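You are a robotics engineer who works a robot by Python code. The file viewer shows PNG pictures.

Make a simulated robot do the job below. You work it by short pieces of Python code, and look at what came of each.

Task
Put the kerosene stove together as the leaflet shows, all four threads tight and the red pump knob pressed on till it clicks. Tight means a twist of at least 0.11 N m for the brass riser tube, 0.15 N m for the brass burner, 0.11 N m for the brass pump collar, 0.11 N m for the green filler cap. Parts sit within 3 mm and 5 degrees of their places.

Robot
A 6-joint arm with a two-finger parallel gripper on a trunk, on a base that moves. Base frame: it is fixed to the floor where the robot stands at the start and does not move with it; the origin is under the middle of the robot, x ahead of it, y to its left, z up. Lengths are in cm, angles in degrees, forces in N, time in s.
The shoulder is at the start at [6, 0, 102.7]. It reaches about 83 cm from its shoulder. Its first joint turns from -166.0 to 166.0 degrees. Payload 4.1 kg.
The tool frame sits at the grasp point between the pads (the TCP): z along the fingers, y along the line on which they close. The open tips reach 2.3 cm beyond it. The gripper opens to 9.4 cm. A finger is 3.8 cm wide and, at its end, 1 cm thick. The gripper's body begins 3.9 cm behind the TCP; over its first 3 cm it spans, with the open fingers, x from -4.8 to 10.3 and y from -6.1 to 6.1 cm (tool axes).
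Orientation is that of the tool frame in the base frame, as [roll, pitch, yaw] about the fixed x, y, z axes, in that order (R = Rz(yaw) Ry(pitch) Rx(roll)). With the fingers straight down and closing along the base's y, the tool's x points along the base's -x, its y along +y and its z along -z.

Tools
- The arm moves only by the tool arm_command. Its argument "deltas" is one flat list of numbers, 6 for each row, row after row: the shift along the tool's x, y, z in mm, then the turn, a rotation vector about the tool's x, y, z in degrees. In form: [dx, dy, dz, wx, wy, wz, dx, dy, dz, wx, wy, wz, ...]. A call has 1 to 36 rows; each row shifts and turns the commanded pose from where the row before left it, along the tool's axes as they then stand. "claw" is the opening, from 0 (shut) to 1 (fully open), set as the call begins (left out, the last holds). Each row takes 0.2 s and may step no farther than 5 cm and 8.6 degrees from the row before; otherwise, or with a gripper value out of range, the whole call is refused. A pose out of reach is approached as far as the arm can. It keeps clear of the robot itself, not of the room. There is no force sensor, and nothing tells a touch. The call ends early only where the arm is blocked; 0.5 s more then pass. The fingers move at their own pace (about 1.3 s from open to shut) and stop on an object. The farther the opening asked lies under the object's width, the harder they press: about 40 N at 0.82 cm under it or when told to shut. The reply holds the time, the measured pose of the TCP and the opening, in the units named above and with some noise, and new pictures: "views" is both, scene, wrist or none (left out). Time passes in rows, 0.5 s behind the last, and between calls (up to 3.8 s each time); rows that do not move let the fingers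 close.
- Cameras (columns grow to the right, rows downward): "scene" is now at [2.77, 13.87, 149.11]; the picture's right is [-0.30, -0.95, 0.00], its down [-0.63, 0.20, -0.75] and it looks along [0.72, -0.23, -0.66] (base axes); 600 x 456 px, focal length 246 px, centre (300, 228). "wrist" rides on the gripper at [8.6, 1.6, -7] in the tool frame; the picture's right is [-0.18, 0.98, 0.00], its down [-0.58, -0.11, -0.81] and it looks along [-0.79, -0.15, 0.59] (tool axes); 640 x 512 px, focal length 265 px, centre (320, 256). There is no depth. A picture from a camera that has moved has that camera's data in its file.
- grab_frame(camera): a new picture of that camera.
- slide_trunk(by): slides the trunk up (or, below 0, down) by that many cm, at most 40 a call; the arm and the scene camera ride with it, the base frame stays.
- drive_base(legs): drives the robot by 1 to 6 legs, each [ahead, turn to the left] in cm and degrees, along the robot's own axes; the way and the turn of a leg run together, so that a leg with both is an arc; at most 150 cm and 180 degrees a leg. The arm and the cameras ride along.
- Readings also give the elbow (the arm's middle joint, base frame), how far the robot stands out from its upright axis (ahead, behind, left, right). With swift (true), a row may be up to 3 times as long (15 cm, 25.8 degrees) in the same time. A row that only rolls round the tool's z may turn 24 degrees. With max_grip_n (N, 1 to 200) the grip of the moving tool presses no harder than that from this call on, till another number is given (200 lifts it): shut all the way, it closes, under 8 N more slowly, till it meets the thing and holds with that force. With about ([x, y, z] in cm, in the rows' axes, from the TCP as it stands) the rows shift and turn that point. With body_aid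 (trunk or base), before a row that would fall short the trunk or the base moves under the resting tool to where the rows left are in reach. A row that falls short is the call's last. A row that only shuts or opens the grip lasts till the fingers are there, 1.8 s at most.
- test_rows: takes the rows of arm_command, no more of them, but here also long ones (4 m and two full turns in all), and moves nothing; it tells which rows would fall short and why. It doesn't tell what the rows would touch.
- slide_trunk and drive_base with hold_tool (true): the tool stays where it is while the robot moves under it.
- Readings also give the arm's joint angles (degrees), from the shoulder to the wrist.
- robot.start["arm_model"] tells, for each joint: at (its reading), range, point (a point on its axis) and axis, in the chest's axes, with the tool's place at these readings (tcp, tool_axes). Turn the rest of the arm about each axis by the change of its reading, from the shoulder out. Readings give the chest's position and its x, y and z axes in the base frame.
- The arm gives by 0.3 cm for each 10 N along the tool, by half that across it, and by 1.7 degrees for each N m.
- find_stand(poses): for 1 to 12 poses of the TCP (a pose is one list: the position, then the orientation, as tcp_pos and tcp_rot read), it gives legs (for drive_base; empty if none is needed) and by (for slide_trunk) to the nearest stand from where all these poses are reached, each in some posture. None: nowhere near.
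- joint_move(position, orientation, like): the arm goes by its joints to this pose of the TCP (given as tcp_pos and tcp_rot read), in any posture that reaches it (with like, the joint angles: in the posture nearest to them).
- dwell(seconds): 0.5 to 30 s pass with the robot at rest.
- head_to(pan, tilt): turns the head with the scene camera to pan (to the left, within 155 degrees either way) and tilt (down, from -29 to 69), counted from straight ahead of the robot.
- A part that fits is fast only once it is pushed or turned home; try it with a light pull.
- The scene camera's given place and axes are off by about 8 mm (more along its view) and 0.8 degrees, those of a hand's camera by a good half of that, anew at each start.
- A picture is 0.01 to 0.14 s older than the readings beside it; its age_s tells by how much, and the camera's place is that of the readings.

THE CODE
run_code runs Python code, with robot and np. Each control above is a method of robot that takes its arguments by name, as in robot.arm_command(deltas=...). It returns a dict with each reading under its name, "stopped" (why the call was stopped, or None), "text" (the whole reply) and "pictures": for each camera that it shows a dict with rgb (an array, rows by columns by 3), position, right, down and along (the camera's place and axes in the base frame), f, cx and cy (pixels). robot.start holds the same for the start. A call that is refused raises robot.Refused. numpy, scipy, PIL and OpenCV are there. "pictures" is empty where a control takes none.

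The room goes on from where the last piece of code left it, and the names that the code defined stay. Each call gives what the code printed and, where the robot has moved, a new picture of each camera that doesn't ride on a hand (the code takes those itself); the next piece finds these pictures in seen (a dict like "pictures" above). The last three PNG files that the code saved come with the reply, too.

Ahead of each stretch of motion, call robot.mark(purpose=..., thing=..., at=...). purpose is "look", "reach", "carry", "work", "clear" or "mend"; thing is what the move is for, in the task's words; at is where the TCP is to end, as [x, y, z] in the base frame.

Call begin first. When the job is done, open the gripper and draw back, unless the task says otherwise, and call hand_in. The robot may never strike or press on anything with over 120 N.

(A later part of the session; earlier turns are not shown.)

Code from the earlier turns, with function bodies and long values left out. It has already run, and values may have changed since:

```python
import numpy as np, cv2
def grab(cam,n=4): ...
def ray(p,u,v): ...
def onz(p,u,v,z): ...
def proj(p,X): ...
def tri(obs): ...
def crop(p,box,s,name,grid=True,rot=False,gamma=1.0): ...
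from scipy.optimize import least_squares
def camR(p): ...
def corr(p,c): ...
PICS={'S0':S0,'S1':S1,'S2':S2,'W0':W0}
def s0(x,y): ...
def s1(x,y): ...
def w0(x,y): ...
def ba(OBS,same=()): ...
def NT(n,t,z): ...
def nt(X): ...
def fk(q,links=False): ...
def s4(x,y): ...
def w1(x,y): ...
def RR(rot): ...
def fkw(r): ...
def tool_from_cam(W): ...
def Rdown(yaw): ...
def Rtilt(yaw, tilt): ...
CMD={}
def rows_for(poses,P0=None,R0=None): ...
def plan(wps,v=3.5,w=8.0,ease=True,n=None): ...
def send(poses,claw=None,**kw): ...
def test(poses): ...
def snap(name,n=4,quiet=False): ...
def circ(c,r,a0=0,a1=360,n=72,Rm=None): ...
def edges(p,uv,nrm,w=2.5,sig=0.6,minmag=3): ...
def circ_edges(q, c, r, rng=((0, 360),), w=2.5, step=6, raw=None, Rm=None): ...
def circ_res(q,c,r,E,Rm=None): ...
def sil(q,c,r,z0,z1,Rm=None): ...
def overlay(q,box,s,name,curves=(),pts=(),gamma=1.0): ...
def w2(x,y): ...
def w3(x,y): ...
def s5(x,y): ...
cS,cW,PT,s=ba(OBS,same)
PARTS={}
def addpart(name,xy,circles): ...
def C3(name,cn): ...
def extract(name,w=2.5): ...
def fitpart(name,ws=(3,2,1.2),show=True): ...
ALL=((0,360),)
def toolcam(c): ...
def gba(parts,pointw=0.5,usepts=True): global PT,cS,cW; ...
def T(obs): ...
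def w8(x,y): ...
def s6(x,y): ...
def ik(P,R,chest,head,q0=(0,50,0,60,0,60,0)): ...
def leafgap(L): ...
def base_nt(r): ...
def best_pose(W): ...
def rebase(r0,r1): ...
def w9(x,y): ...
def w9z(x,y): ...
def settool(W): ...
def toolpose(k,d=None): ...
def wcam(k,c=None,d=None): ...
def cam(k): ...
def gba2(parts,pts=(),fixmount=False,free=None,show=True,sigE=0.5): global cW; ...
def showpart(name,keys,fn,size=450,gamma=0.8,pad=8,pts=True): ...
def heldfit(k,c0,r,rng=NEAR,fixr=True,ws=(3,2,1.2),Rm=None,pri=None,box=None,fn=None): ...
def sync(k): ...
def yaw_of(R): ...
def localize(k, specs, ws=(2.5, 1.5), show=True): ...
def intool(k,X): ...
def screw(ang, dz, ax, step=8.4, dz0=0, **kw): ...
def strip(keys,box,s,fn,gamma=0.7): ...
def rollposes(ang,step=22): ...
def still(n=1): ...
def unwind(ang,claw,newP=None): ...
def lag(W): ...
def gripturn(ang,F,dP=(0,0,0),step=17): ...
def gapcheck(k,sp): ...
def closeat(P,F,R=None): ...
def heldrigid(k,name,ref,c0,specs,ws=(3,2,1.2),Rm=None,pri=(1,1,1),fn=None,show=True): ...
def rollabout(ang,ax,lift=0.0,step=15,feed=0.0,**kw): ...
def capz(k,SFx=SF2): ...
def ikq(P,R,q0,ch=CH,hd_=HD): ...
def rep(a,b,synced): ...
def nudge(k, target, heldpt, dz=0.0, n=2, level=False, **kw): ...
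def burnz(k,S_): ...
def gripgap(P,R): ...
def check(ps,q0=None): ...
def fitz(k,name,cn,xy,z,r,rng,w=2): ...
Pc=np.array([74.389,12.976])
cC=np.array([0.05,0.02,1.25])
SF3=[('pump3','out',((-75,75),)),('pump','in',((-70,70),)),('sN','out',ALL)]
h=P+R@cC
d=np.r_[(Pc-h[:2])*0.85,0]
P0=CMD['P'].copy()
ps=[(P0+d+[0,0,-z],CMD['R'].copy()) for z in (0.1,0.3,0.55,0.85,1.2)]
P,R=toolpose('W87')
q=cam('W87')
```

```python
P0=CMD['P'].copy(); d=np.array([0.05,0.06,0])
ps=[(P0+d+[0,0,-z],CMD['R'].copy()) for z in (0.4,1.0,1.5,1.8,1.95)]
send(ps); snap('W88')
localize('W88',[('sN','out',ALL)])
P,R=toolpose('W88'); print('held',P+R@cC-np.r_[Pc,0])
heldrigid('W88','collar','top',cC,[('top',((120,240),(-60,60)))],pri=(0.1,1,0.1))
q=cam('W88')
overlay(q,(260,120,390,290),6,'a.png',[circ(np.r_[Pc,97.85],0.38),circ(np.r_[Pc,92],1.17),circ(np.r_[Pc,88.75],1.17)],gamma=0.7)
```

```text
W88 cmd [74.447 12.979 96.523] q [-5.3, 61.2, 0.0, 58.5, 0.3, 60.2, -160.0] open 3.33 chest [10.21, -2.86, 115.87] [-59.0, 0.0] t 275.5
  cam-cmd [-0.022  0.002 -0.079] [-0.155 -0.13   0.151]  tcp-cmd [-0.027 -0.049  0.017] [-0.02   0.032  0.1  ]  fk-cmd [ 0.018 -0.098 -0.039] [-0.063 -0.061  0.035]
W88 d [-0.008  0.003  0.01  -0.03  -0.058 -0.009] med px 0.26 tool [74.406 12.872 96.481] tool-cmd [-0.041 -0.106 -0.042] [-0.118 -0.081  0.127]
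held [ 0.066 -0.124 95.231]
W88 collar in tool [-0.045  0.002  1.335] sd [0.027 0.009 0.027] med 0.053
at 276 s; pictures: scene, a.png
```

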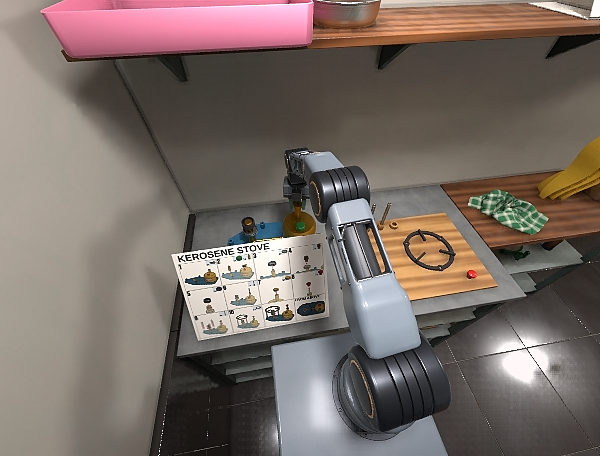

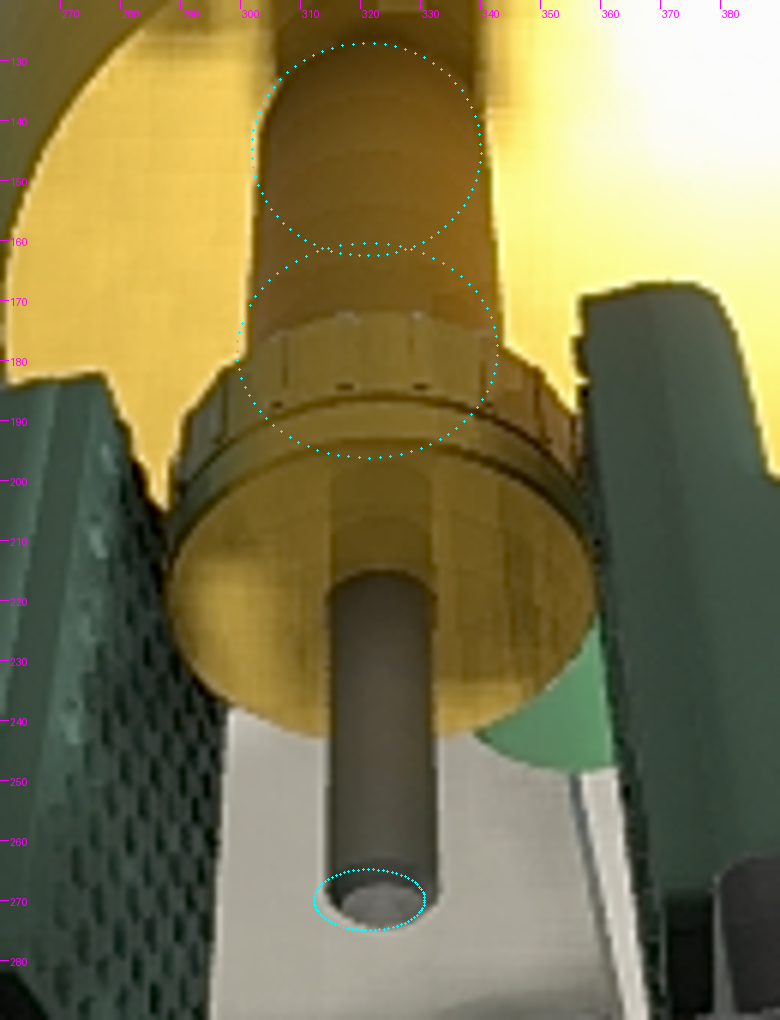

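```python
P0=CMD['P'].copy(); d=np.array([0.0,0.04,0])
ps=[(P0+d+[0,0,-z],CMD['R'].copy()) for z in (0.15,0.35,0.55,0.75)]
send(ps); snap('W89')
addpart('pumpb',Pc.copy(),{'foot':[88.75,1.17]})
fitz('W86','pumpb','foot',Pc,88.75,1.17,((-70,70),))
SF4=[('pumpb','foot',((-70,70),)),('sN','out',ALL)]
localize('W89',SF4)
P,R=toolpose('W89'); print('held',P+R@cC-np.r_[Pc,0])
heldrigid('W89','collar','top',cC,[('top',((120,160),(200,240),(-60,60)))],pri=(0.1,1,0.1))
q=cam('W89')
overlay(q,(260,120,390,300),6,'a.png',[circ(np.r_[Pc,97.85],0.38),circ(np.r_[Pc,92],1.17),circ(*C3('pumpb','foot'))],gamma=0.7)
```

```text
W89 cmd [74.447 13.019 95.773] q [-5.4, 61.8, 0.0, 58.4, 0.1, 59.8, -159.9] open 3.33 chest [10.17, -2.88, 115.88] [-59.0, 0.0] t 276.5
  cam-cmd [-0.123  0.098  0.097] [-0.156 -0.088  0.046]  tcp-cmd [-0.127 -0.189  0.127] [-0.13  -0.058  0.1  ]  fk-cmd [-0.053 -0.118  0.172] [-0.245 -0.028  0.128]
pumpb foot 88.64 1.083
W89 d [-0.004  0.004  0.012 -0.034  0.003  0.001] med px 0.19 tool [74.312 12.952 95.906] tool-cmd [-0.135 -0.067  0.132] [-0.173 -0.066  0.085]
held [-0.029 -0.046 94.656]
W89 collar in tool [-0.058  0.001  1.351] sd [0.027 0.009 0.029] med 0.057
at 277 s; pictures: scene, a.png
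```

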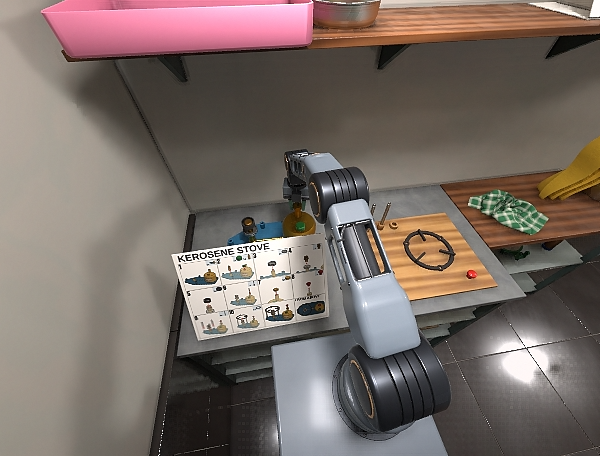

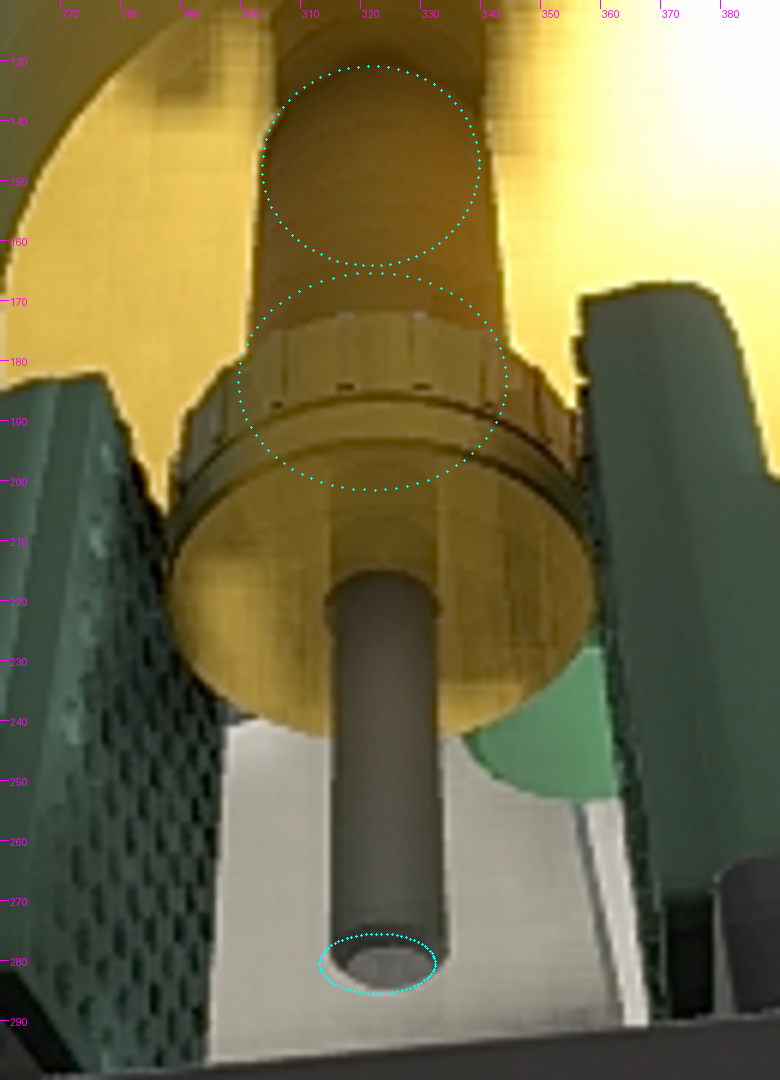

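```python
robot.mark(purpose='work',thing='brass pump collar',at=[74.39,12.98,95.4])
rollabout(328,(0.0,0.01),lift=-0.12,max_grip_n=15,claw=0.0); snap('W90'); print('lag',lag(PICS['W90']))
localize('W90',[('pumpb','foot',((-60,60),)),('sN','out',ALL)])
P,R=toolpose('W90'); print('held',P+R@cC-np.r_[Pc,0])
heldrigid('W90','collar','top',cC,[('top',((120,160),(200,240),(-60,60)))],pri=(0.1,1,0.1))
strip(['W89','W90'],(260,120,390,300),5,'a.png')
```

```text
W90 cmd [74.441 13.018 95.653] q [-5.5, 61.8, 0.0, 58.7, 0.0, 59.2, 167.9] open 3.33 chest [10.18, -2.87, 115.87] [-59.0, 0.0] t 281.7
  cam-cmd [-0.082  0.09   0.084] [-0.204 -0.29   0.481]  tcp-cmd [-0.091 -0.078  0.267] [-0.242 -0.441  0.398]  fk-cmd [-0.039 -0.029  0.114] [-0.259 -0.336  0.477]
lag 0.48079515114970933
W90 d [-0.001 -0.011 -0.019  0.006  0.004  0.005] med px 0.11 tool [74.377 13.017 95.813] tool-cmd [-0.065 -0.002  0.16 ] [-0.224 -0.34   0.445]
held [ 0.048  0.047 94.564]
W90 collar in tool [0.092 0.029 1.21 ] sd [0.072 0.016 0.057] med 0.684
at 282 s; pictures: scene, a.png
```

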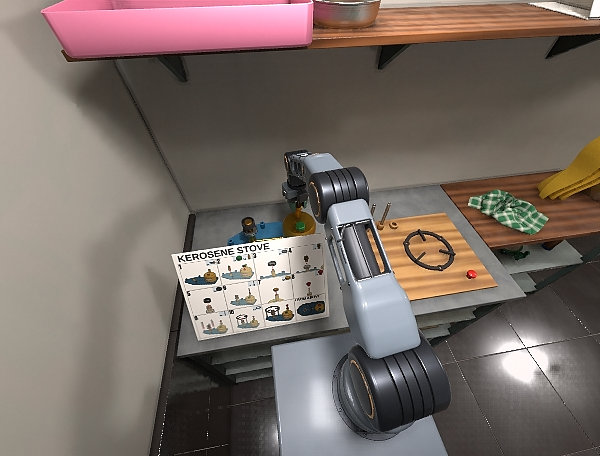

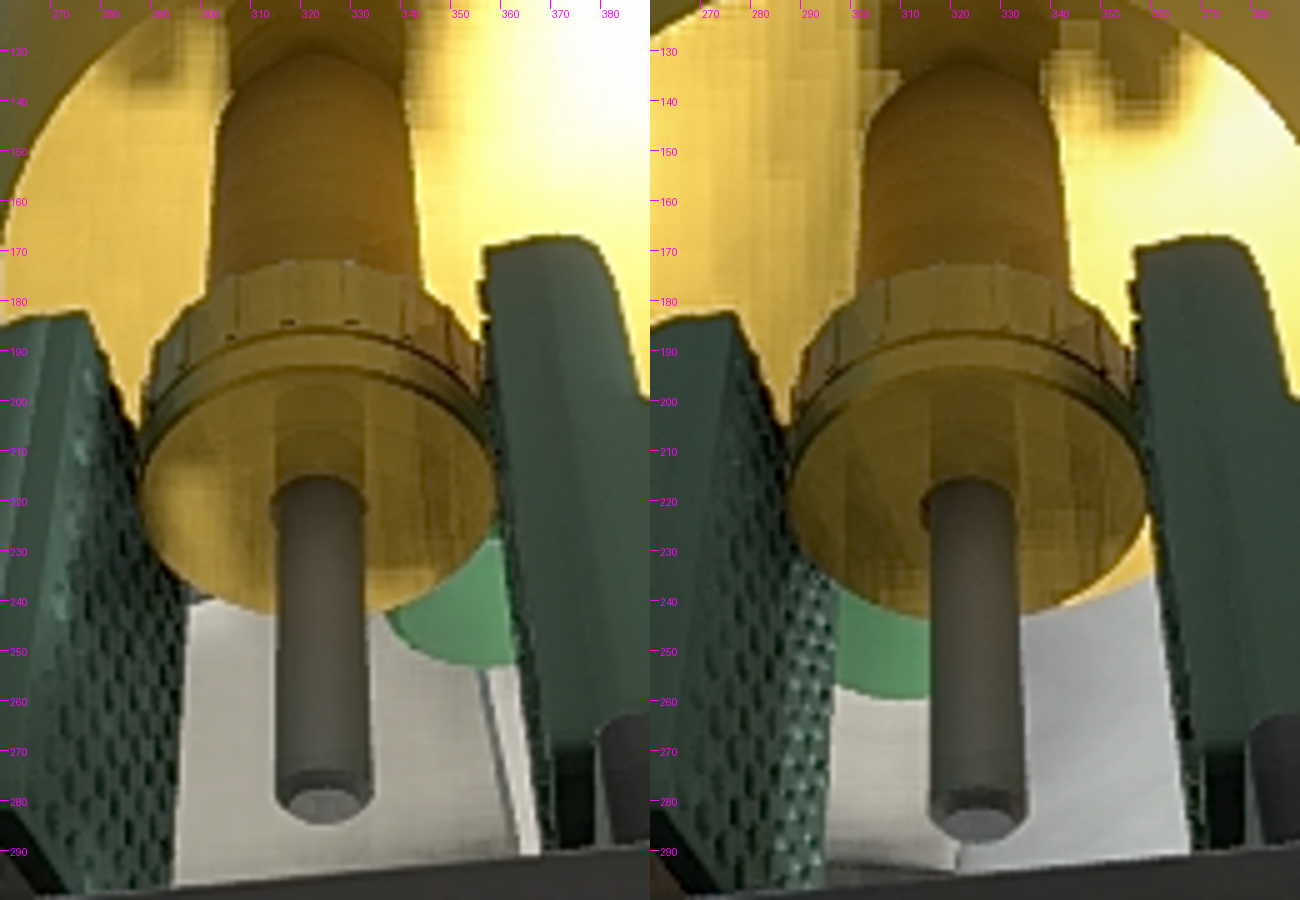

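```python
unwind(330,0.47); snap('W91',quiet=True)
gripturn(330,14); snap('W92'); print('lag',lag(PICS['W92']))
for k in ['W91','W92']:
    localize(k,[('pumpb','foot',((-60,60),)),('sN','out',ALL)])
    c=heldrigid(k,'collar','top',cC+[0,0,0.0],[('top',((120,160),(200,240),(-60,60)))],pri=(0.05,1,0.3))
    P,R=toolpose(k); print(P+R@c)
strip(['W91','W92'],(260,120,390,300),5,'a.png')
```

```text
W92 cmd [74.441 13.018 95.653] q [-5.4, 62.2, 0.0, 58.4, 0.3, 59.1, 168.1] open 3.3 chest [10.22, -2.83, 115.87] [-59.0, 0.0] t 291.9
  cam-cmd [-0.06   0.179 -0.129] [ 0.026 -0.32  -0.069]  tcp-cmd [ 0.009 -0.058  0.017] [-0.018 -0.219 -0.1  ]  fk-cmd [ 0.052 -0.001 -0.172] [-0.031 -0.25   0.03 ]
lag -0.06915432483042988
W91 d [ 0.006 -0.008 -0.012  0.061  0.071 -0.019] med px 0.26 tool [74.498 12.952 95.689] tool-cmd [ 0.057 -0.066  0.036] [-0.07  -0.363 -0.104]
W91 collar in tool [0.87  0.124 0.41 ] sd [0.035 0.015 0.036] med 0.3
[75.359 12.769 95.283]
W92 d [0.004 0.003 0.001 0.031 0.003 0.005] med px 0.09 tool [74.473 13.061 95.564] tool-cmd [ 0.032  0.043 -0.09 ] [ 0.01  -0.283 -0.054]
W92 collar in tool [0.896 0.163 0.404] sd [0.029 0.012 0.031] med 0.221
[75.352 13.309 95.165]
at 292 s; pictures: scene, a.png
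```

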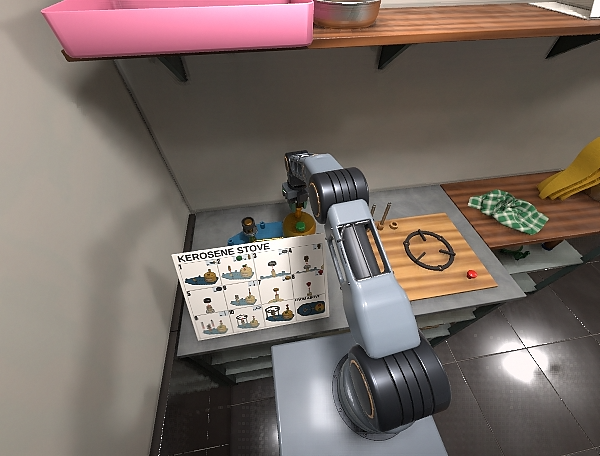

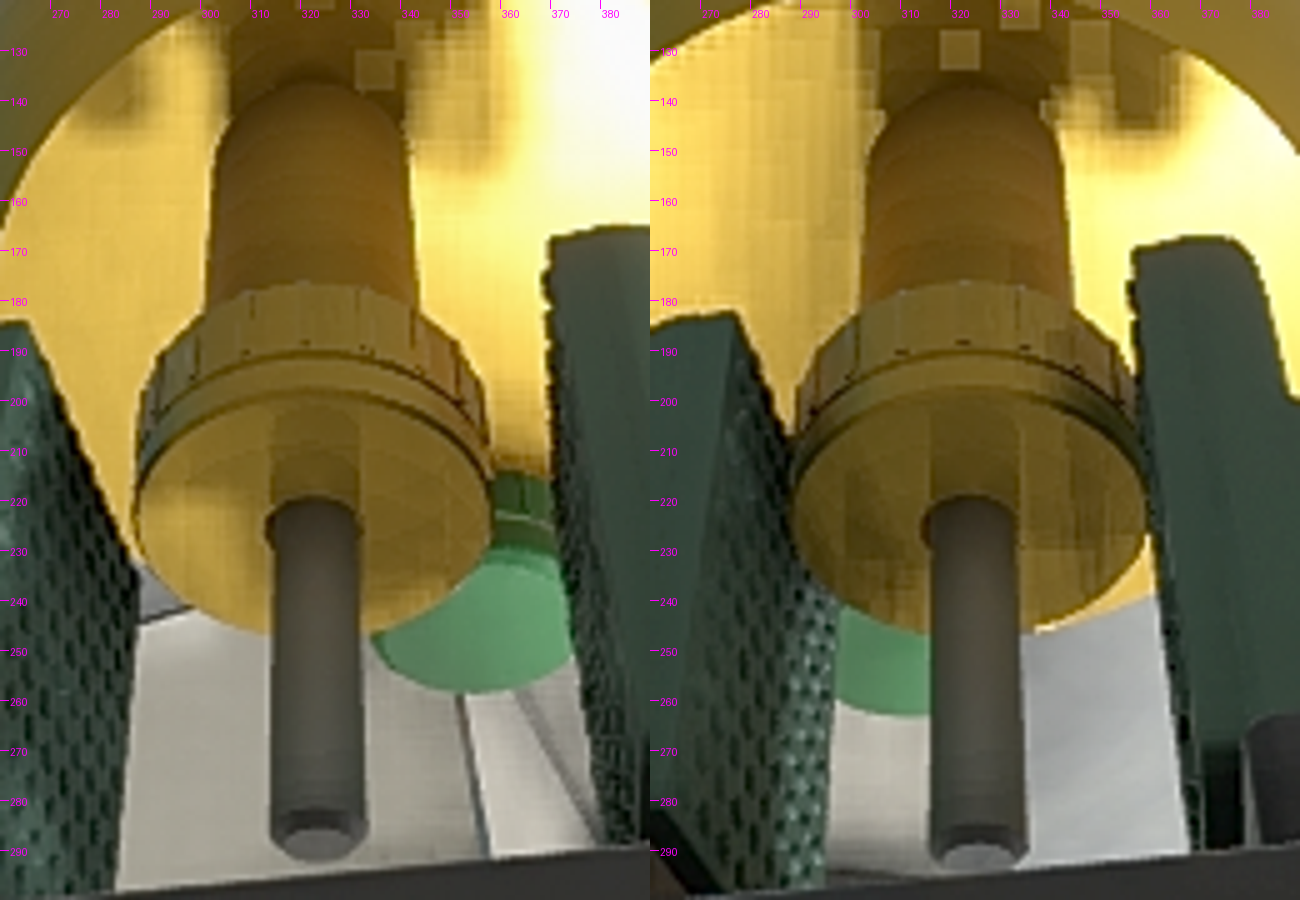

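```python
unwind(330,0.47,None); snap('W93',quiet=True)
gripturn(330,14,dP=(0,0,-0.08)); snap('W94'); print('lag',lag(PICS['W94']))
for k in ['W93','W94']:
    localize(k,[('pumpb','foot',((-60,60),)),('sN','out',ALL)])
strip(['W93','W94'],(260,120,390,300),5,'a.png')
```

```text
W94 cmd [74.441 13.018 95.573] q [-5.4, 62.2, 0.0, 58.3, 0.1, 59.5, 168.1] open 3.21 chest [10.25, -2.86, 115.86] [-59.0, 0.0] t 302.8
  cam-cmd [-0.075  0.2   -0.098] [-0.214  0.03   0.132]  tcp-cmd [-0.121 -0.118 -0.213] [-0.193  0.141  0.1  ]  fk-cmd [ 0.024 -0.1   -0.068] [-0.258  0.017  0.128]
lag 0.13213475056450205
W93 d [-0.003 -0.005 -0.004  0.008 -0.005 -0.018] med px 0.22 tool [74.439 13.036 95.665] tool-cmd [-0.002  0.018  0.011] [-0.333  0.018  0.132]
W94 d [ 0.003  0.003 -0.002  0.001 -0.003  0.019] med px 0.14 tool [74.385 13.01  95.466] tool-cmd [-0.056 -0.009 -0.107] [-0.216  0.053  0.123]
at 303 s; pictures: scene, a.png
```

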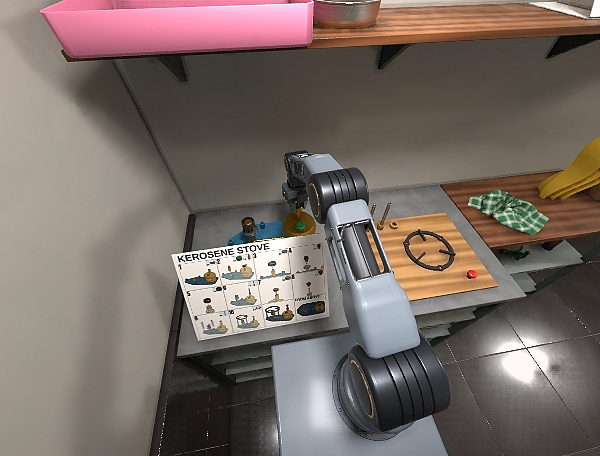

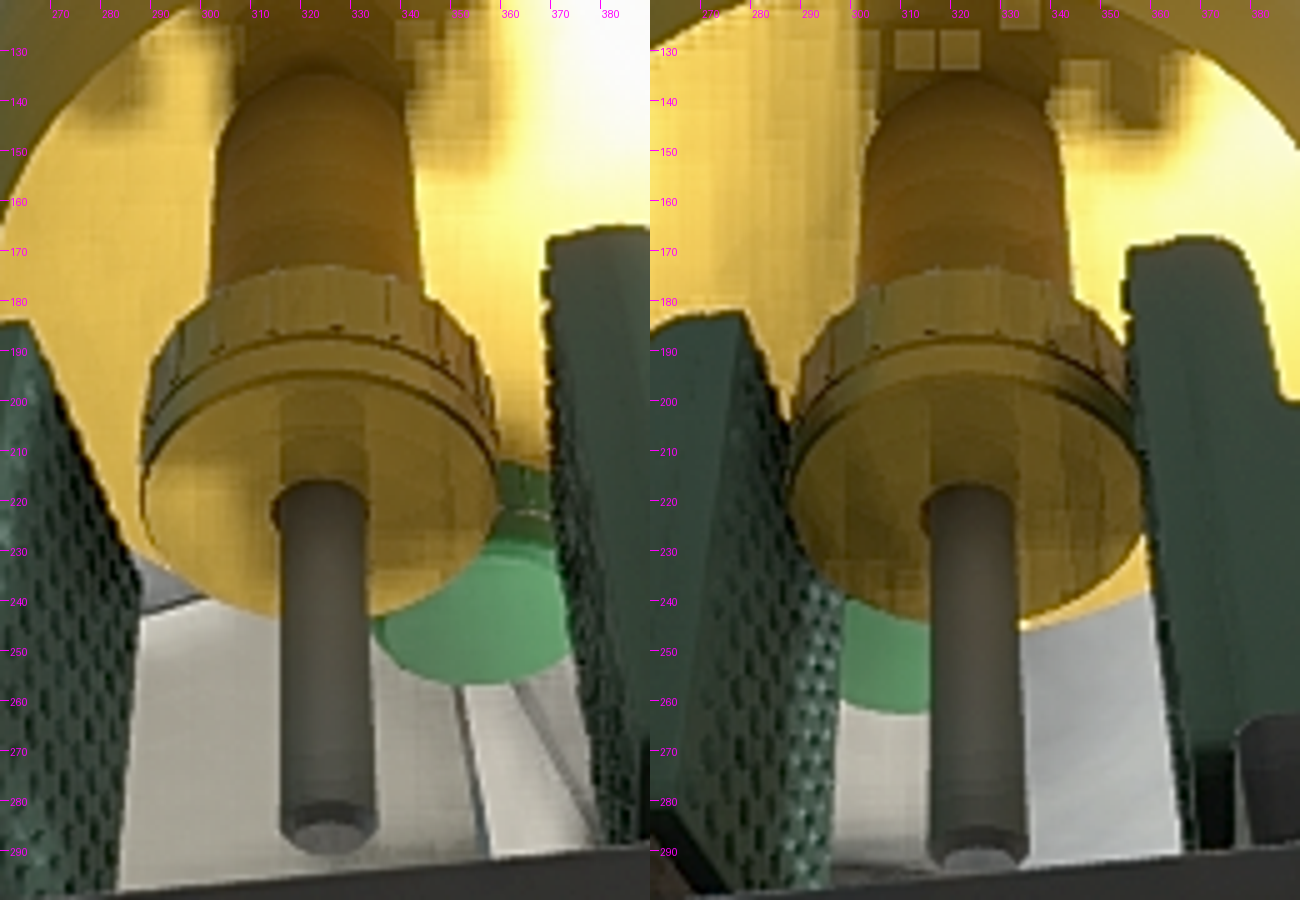

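```python
unwind(165,0.47,None); snap('W95',quiet=True)
gripturn(135,14); snap('W96'); print('lag',lag(PICS['W96']))
strip(['W95','W96'],(270,120,380,260),6,'a.png')
```

```text
W96 cmd [74.441 13.018 95.573] q [-5.4, 62.2, 0.0, 58.3, 0.1, 59.6, 138.3] open 3.31 chest [10.2, -2.86, 115.87] [-59.0, 0.0] t 310.1
  cam-cmd [-0.192  0.078  0.068] [-0.361  0.033 -0.129]  tcp-cmd [-0.061  0.032 -0.003] [-0.273  0.047 -0.1  ]  fk-cmd [-0.046 -0.101 -0.025] [-0.28   0.086 -0.066]
lag -0.1293361217271194
at 310 s; pictures: scene, a.png
```

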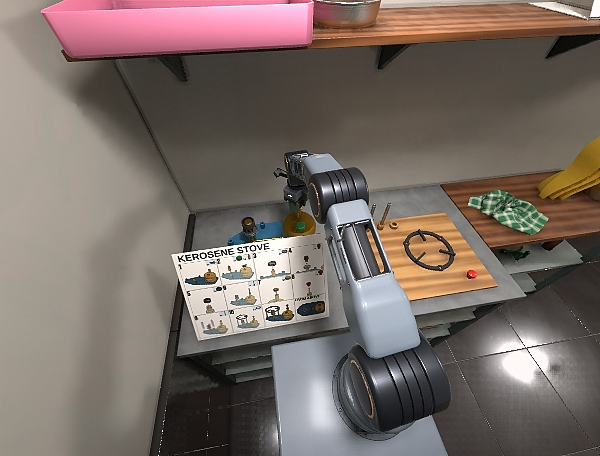

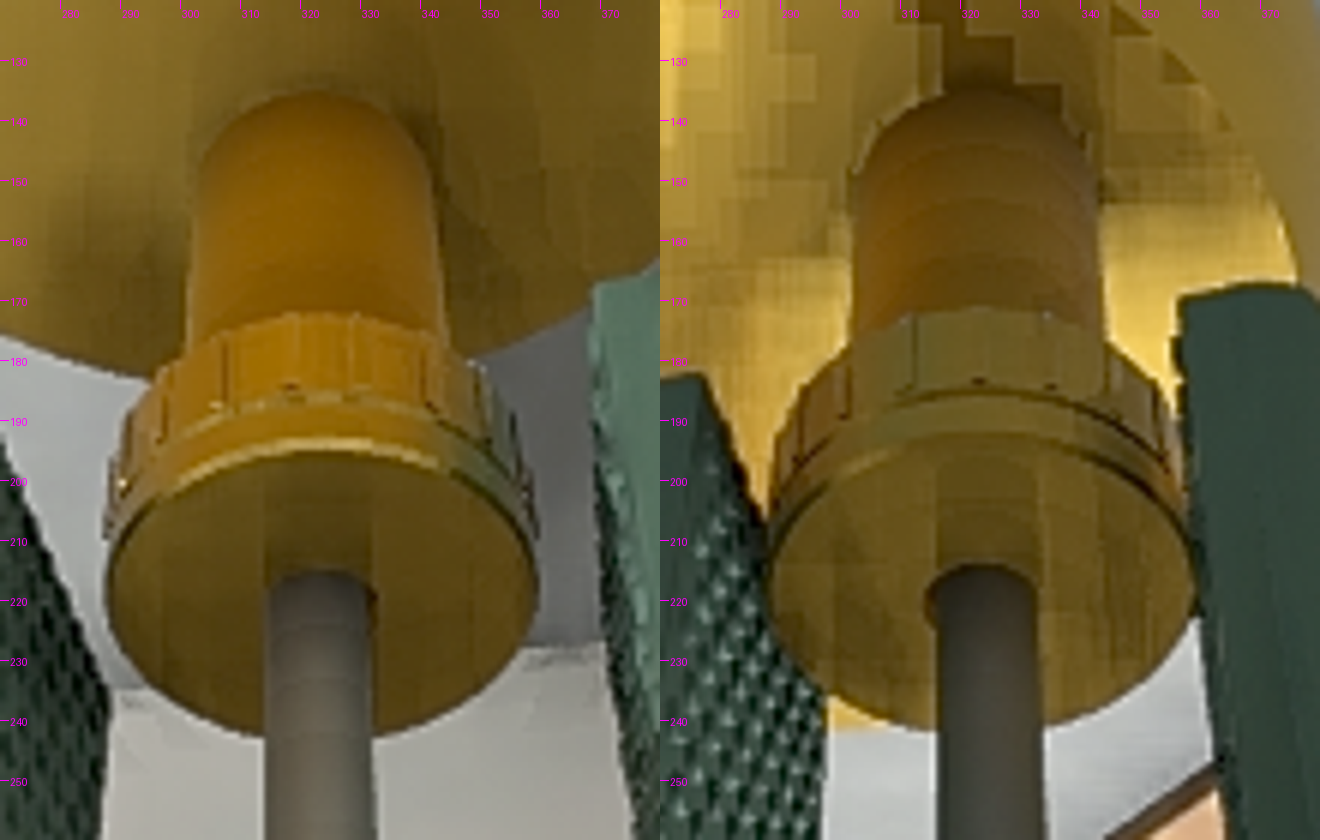

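```python
gripturn(28,22,step=7); snap('W97'); print('lag',lag(PICS['W97']))
strip(['W96','W97'],(270,150,380,250),6,'a.png')
```

```text
W97 cmd [74.441 13.018 95.573] q [-5.5, 62.0, 0.0, 58.6, 0.0, 59.3, 166.2] open 3.35 chest [10.21, -2.87, 115.87] [-59.0, 0.0] t 312.0
  cam-cmd [-0.084  0.144  0.028] [-0.284 -0.084  0.158]  tcp-cmd [-0.081  0.012 -0.013] [-0.282 -0.125  0.2  ]  fk-cmd [-0.058 -0.034  0.024] [-0.309 -0.13   0.184]
lag 0.15788564334900285
at 312 s; pictures: scene, a.png
```

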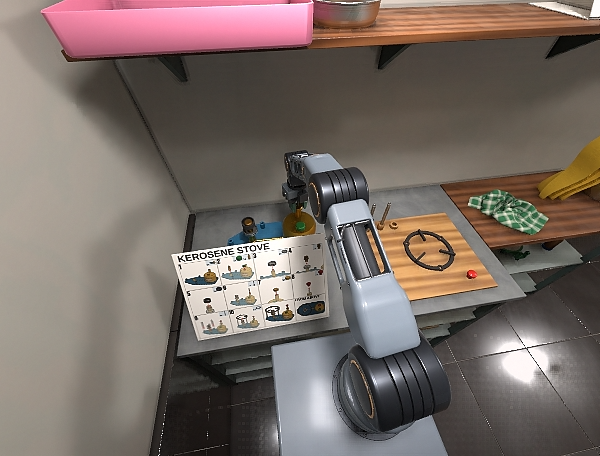

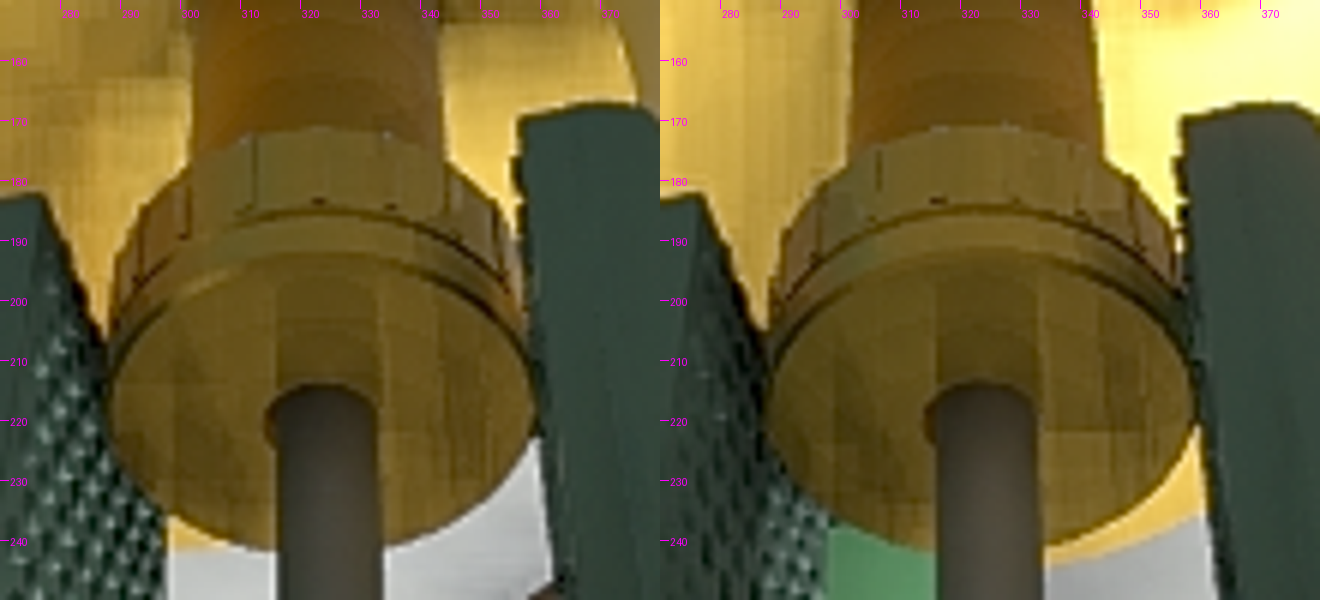

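```python
addpart('knob',np.array([52.4,-49.1]),{'top':[81.6,1.0],'mid':[81.0,1.7],'bot':[79.31,0.9]})
ks=[]
for k in PICS:
    try:
        q=cam(k); uv=proj(q,np.array([[52.4,-49.1,81.]]))[0]
        dd=np.array([52.4,-49.1,81.])-q['position']
        if dd@q['along']>0 and 10<uv[0]<q['rgb'].shape[1]-10 and 10<uv[1]<q['rgb'].shape[0]-10: ks.append((k,uv.round(0),np.linalg.norm(dd).round(0)))
    except Exception as e: pass
print(ks)
showpart('knob',['W0','W2'],'a.png',size=600,pad=8)
```

```text
[('S0', array([421., 244.]), np.float64(105.0)), ('W0', array([252., 202.]), np.float64(57.0)), ('S4', array([279., 249.]), np.float64(80.0)), ('W2', array([336.,  92.]), np.float64(44.0)), ('S5', array([427., 263.]), np.float64(86.0)), ('S6', array([412., 283.]), np.float64(97.0)), ('S7', array([472., 274.]), np.float64(109.0)), ('W16', array([571., 381.]), np.float64(89.0)), ('W18', array([573., 381.]), np.float64(90.0)), ('W19', array([573., 382.]), np.float64(89.0)), ('W21', array([187., 394.]), np.float64(91.0)), ('W22', array([194., 377.]), np.float64(92.0)), ('W54', array([544., 355.]), np.float64(91.0)), ('W55', array([542., 354.]), np.float64(91.0)), ('W57', array([542., 355.]), np.float64(91.0)), ('W62', array([444., 258.]), np.float64(36.0)), ('W63', array([494., 318.]), np.float64(26.0)), ('W64', array([552., 397.]), np.float64(23.0)), ('W65', array([554., 399.]), np.float64(23.0)), ('W66', array([469., 294.]), np.float64(31.0)), ('W90', array([598., 309.]), np.float64(75.0)), ('W92', array([604., 310.]), np.float64(75.0)), ('W94', array([602., 309.]), np.float64(75.0)), ('W96', array([429., 345.]), np.float64(77.0)), ('W97', array([586., 312.]), np.float64(75.0))]
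at 312 s; pictures: a.png
```

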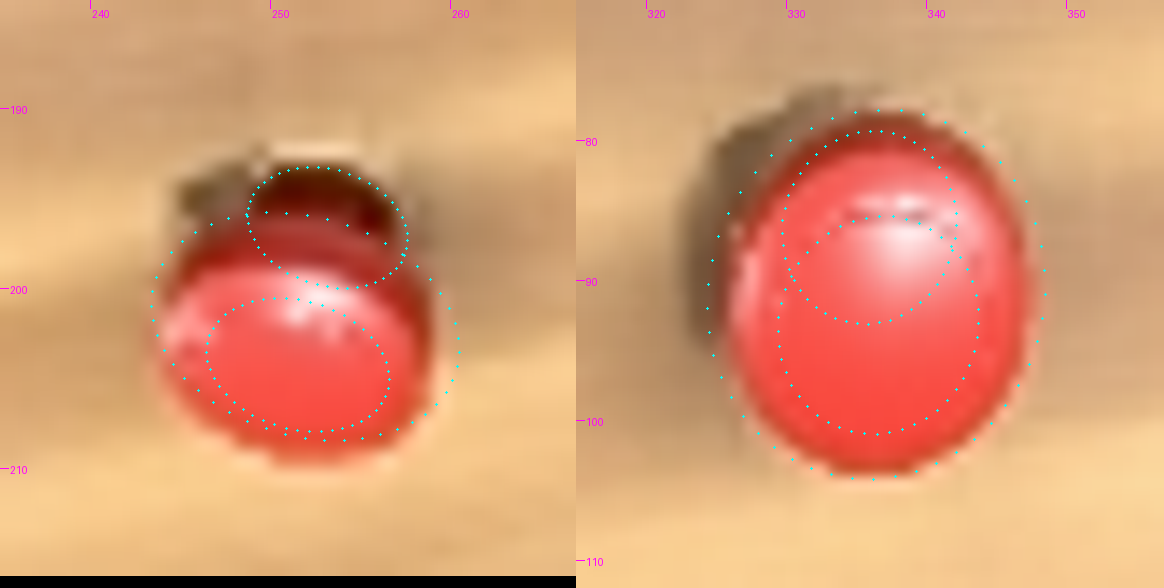

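```python
PARTS['knob']['c']={'top':[81.7,1.2],'mid':[81.0,1.5],'bot':[79.31,0.85]}
showpart(['knob','knob'],[['W62','W63'],['W64','W66']],'a.png',size=550,pad=10)
```

```text
at 312 s; pictures: a.png
```

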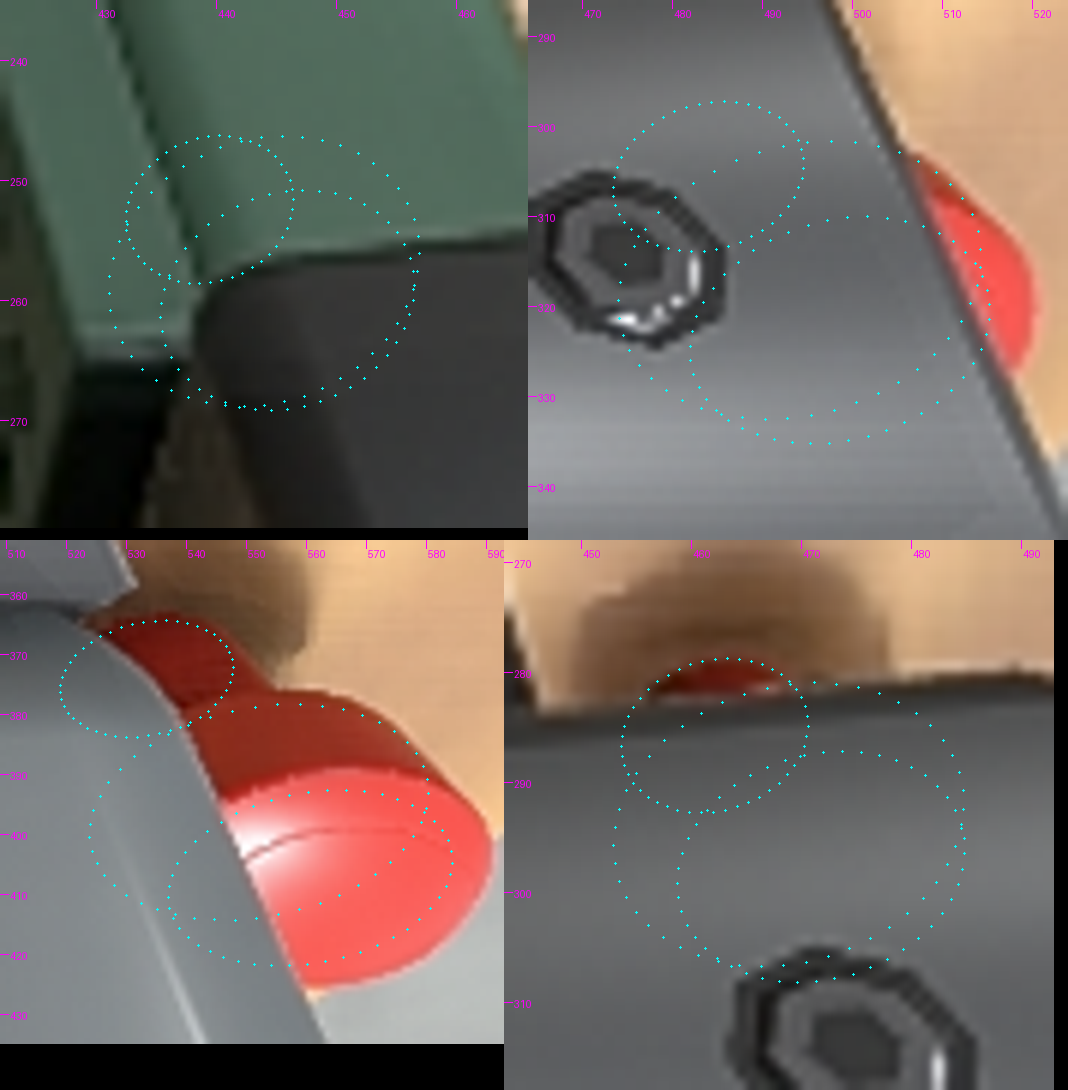

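```python
Kc=np.array([52.4,-49.1])
P0=CMD['P'].copy(); y0=yaw_of(CMD['R']); print(y0)
ps1=still(2)+plan([(P0+[0,0,4.5],None)],v=2.5,ease=False)
sv=(CMD['P'].copy(),CMD['R'].copy()); CMD['P'],CMD['R']=ps1[-1]
ps2=plan([(P0+[-0.3,-1.5,7.0],None),(NT(69,-14,102.5),Rdown(y0-18)),(NT(52,-46,96),Rdown(y0-48)),(np.r_[Kc,88.5],Rdown(-32))],v=4.2)
CMD['P'],CMD['R']=sv
check(ps1+ps2); print(test(ps1+ps2)); print(np.array([np.r_[nt(p)[:2],p[2]] for p,_ in ps2]).round(1))
```

```text
27.999869808219692
ik err 0.0 arm gap 18.4 hand gap 11.8 min elbow 58.0 max J6 169.0 min J5 50.0 end q [ 61.  69.  58.   0.  53. 160.] rows 23
every row is in reach
None
[[ 75.3   0.5 101.9]
 [ 74.5  -1.5 102.6]
 [ 73.   -5.1 102.6]
 [ 71.2  -9.2 102.5]
 [ 69.4 -13.2 102.5]
 [ 67.6 -16.9 102.4]
 [ 65.8 -20.6 102.1]
 [ 64.  -24.3 101.7]
 [ 62.2 -27.9 101. ]
 [ 60.3 -31.6 100.3]
 [ 58.4 -35.1  99.4]
 [ 56.4 -38.6  98.4]
 [ 54.5 -42.   97.4]
 [ 52.5 -45.2  96.3]
 [ 50.5 -48.3  95. ]
 [ 48.4 -51.2  93.1]
 [ 46.2 -54.   90.9]
 [ 44.7 -55.9  89.2]
 [ 44.1 -56.7  88.5]]
at 312 s; pictures: scene
```

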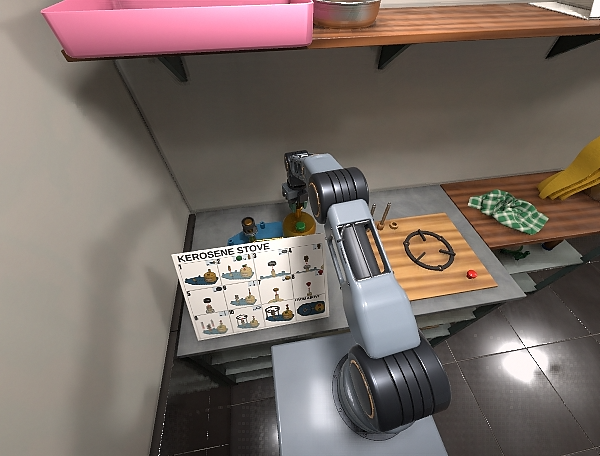

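```python
robot.mark(purpose='clear',thing='brass pump collar',at=[74.4,13.0,100.1])
send(ps1,claw=0.54)
robot.mark(purpose='reach',thing='red pump knob',at=[52.4,-49.1,82.3])
send(ps2); snap('W98')
PARTS['knob']['c']={'top':[81.95,1.0],'sh':[81.6,1.5],'mid':[80.8,1.5],'bot':[79.31,0.9]}
showpart('knob',['W0','W2','W64','W98'],'a.png',size=480,pad=10)
```

```text
W98 cmd [ 52.4 -49.1  88.5] q [61.4, 69.5, 0.0, 57.2, 0.0, 53.4, 159.5] open 5.05 chest [10.2, -2.89, 115.87] [-59.0, 0.0] t 318.0
  cam-cmd [-0.013  0.046 -0.055] [ 0.04   0.004 -0.032]  tcp-cmd [-0.04 -0.19  0.05] [ 0.138  0.032 -0.1  ]  fk-cmd [ 0.017 -0.195 -0.022] [ 0.088  0.067 -0.015]
at 318 s; pictures: scene, a.png
```

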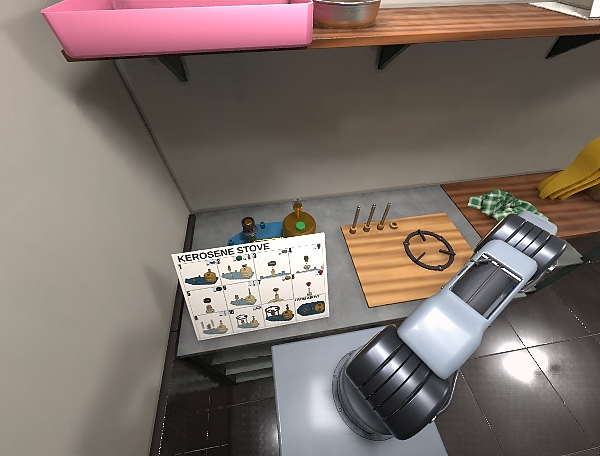

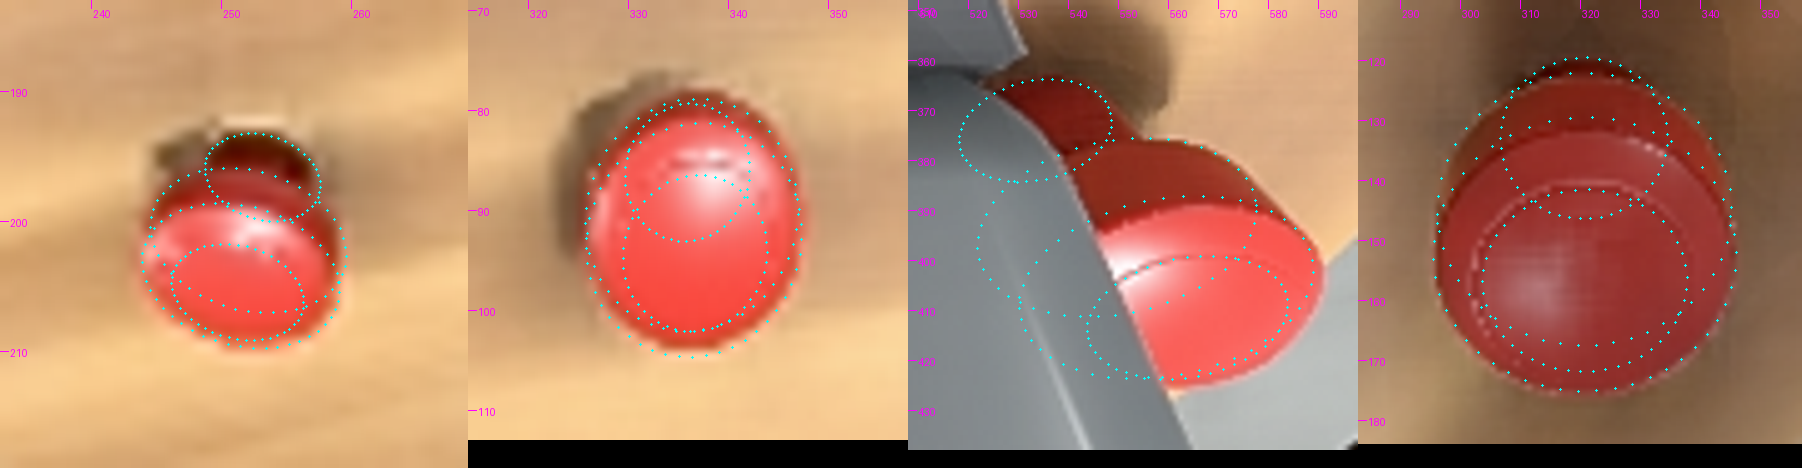

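```python
PARTS['knob']['c']={'sh':[81.7,1.48],'mid':[80.8,1.48],'bot':[79.31,0.9]}
PARTS['knob']['spec']=[('W98','sh',ALL),('W98','mid',((-70,-35),(35,70))),('W64','sh',((-40,10),)),('W2','sh',((100,260),)),('W0','sh',((100,260),))]
PARTS['knob']['c'].pop('bot')
fitpart('knob')
Kc=PARTS['knob']['xy'].copy()
P,R=toolpose('W98'); off=P-CMD['P']; print(off)
ps=plan([(np.r_[Kc-off[:2]*0.6,82.4],None)],v=2.5)
send(ps); snap('W99')
P,R=toolpose('W99'); c0=intool('W99',np.r_[Kc,PARTS['knob']['c']['sh'][0]]); print(P,c0)
c=heldrigid('W99','knob','sh',c0,[('sh',((-65,65),)),('mid',((-65,65),))],fn='a.png',pri=(0.2,1,0.07))
print(P+R@c)
crop(cam('W99'),(260,150,390,280),7,'b.png',gamma=0.7)
```

```text
knob [ 52.371 -49.08 ] {'sh': [81.672, 1.441], 'mid': [80.803, 1.487]} med px 0.163
[-0.012 -0.113 -0.009]
W99 cmd [ 52.378 -49.013  82.4  ] q [61.2, 78.0, 0.0, 51.7, 0.0, 50.3, 159.7] open 5.05 chest [10.21, -2.89, 115.87] [-59.0, 0.0] t 319.3
  cam-cmd [ 0.003  0.141 -0.146] [ 0.016 -0.07  -0.08 ]  tcp-cmd [-0.028 -0.057 -0.02 ] [ 0. -0.  0.]  fk-cmd [ 0.13  -0.048 -0.026] [ 0.014  0.012 -0.015]
[ 52.413 -49.001  82.336] [0.006 0.09  0.664]
W99 knob in tool [0.131 0.245 0.516] sd [0.071 0.014 0.085] med 0.207
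[ 52.395 -49.277  81.82 ]
at 319 s; pictures: scene, a.png, b.png
```

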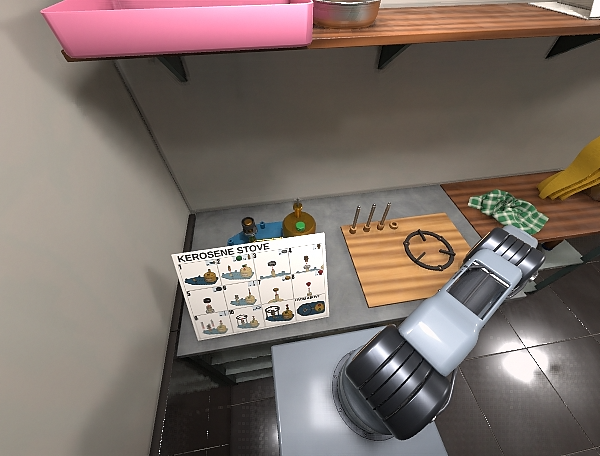

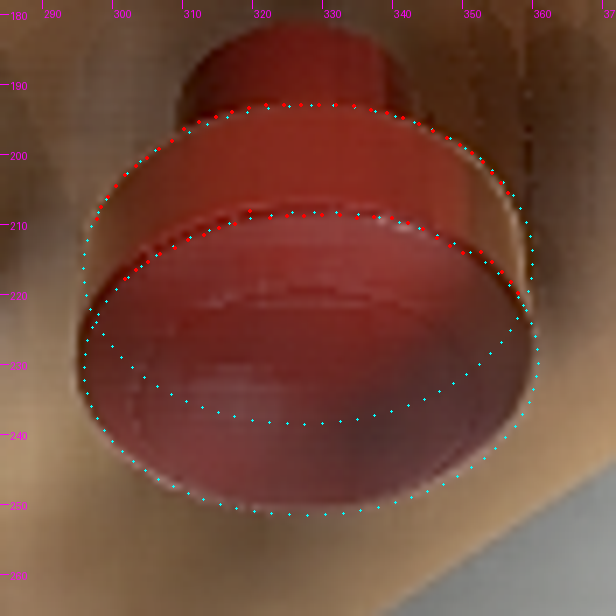

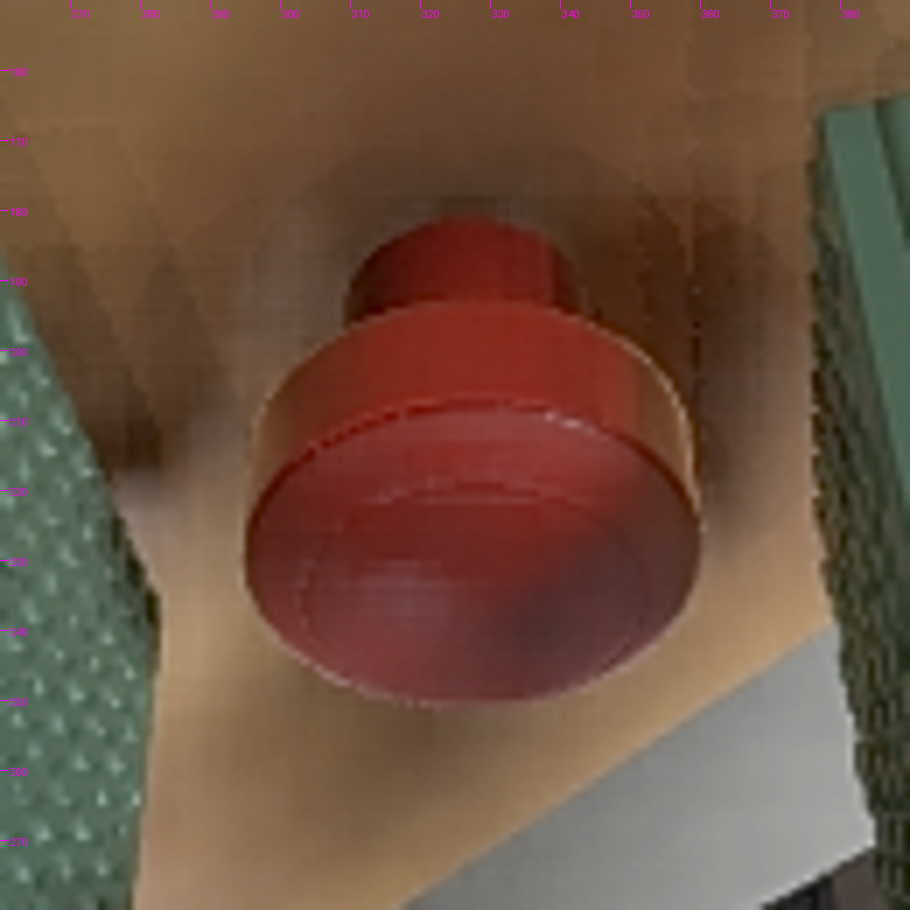

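```python
P,R=toolpose('W99')
closeat(CMD['P']+R@np.array([0.03,0.21,0]),40); snap('W100')
tc=toolcam(cW); tc['rgb']=PICS['W100']['rgb']
P,R=toolpose('W100'); print(P)
zb=P[2]-79.31
# joint fit in the tool frame: stem foot on the board, head cylinder
x=np.array([0.0,0.0,0.85,zb-1.49,1.48,zb-2.38,1.46])
for w in (3,2,1.2):
    cs=[(np.array([x[0],x[1],zb]),x[2],((-60,60),)),(np.array([x[0],x[1],x[3]]),x[4],((-70,70),)),(np.array([x[0],x[1],x[5]]),x[6],((-70,70),(130,230)))]
    Es=[circ_edges(tc,c,r,g,w=w,raw=PICS['W100'],step=4) for c,r,g in cs]
    f=lambda x: np.r_[circ_res(tc,np.array([x[0],x[1],zb]),x[2],Es[0]),circ_res(tc,np.array([x[0],x[1],x[3]]),x[4],Es[1]),circ_res(tc,np.array([x[0],x[1],x[5]]),x[6],Es[2]),(x[4]-x[6])/0.02,(x[4]-CMD['r']['opening']/2-0.02)/0.02]/0.3
    s=least_squares(f,x,loss='soft_l1'); x=s.x
print(zb,x,0.3*np.median(np.abs(s.fun)))
overlay(tc,(270,160,380,270),8,'a.png',[circ(c,r) for c,r,g in cs],Es,gamma=0.7)
```

```text
W100 cmd [ 52.292 -49.206  82.4  ] q [61.5, 78.3, 0.0, 51.2, 0.0, 50.5, 159.5] open 2.84 chest [10.2, -2.88, 115.87] [-59.0, 0.0] t 320.6
  cam-cmd [-0.002  0.194 -0.124] [-0.065  0.025  0.012]  tcp-cmd [ 0.018 -0.004  0.05 ] [ 0. -0.  0.]  fk-cmd [ 0.011 -0.101 -0.082] [ 0.008  0.006 -0.115]
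[ 52.301 -49.176  82.348]
3.0379026113509298 [0.072 0.047 0.885 1.567 1.44  0.65  1.442] 0.1797010658409853
at 321 s; pictures: scene, a.png
```

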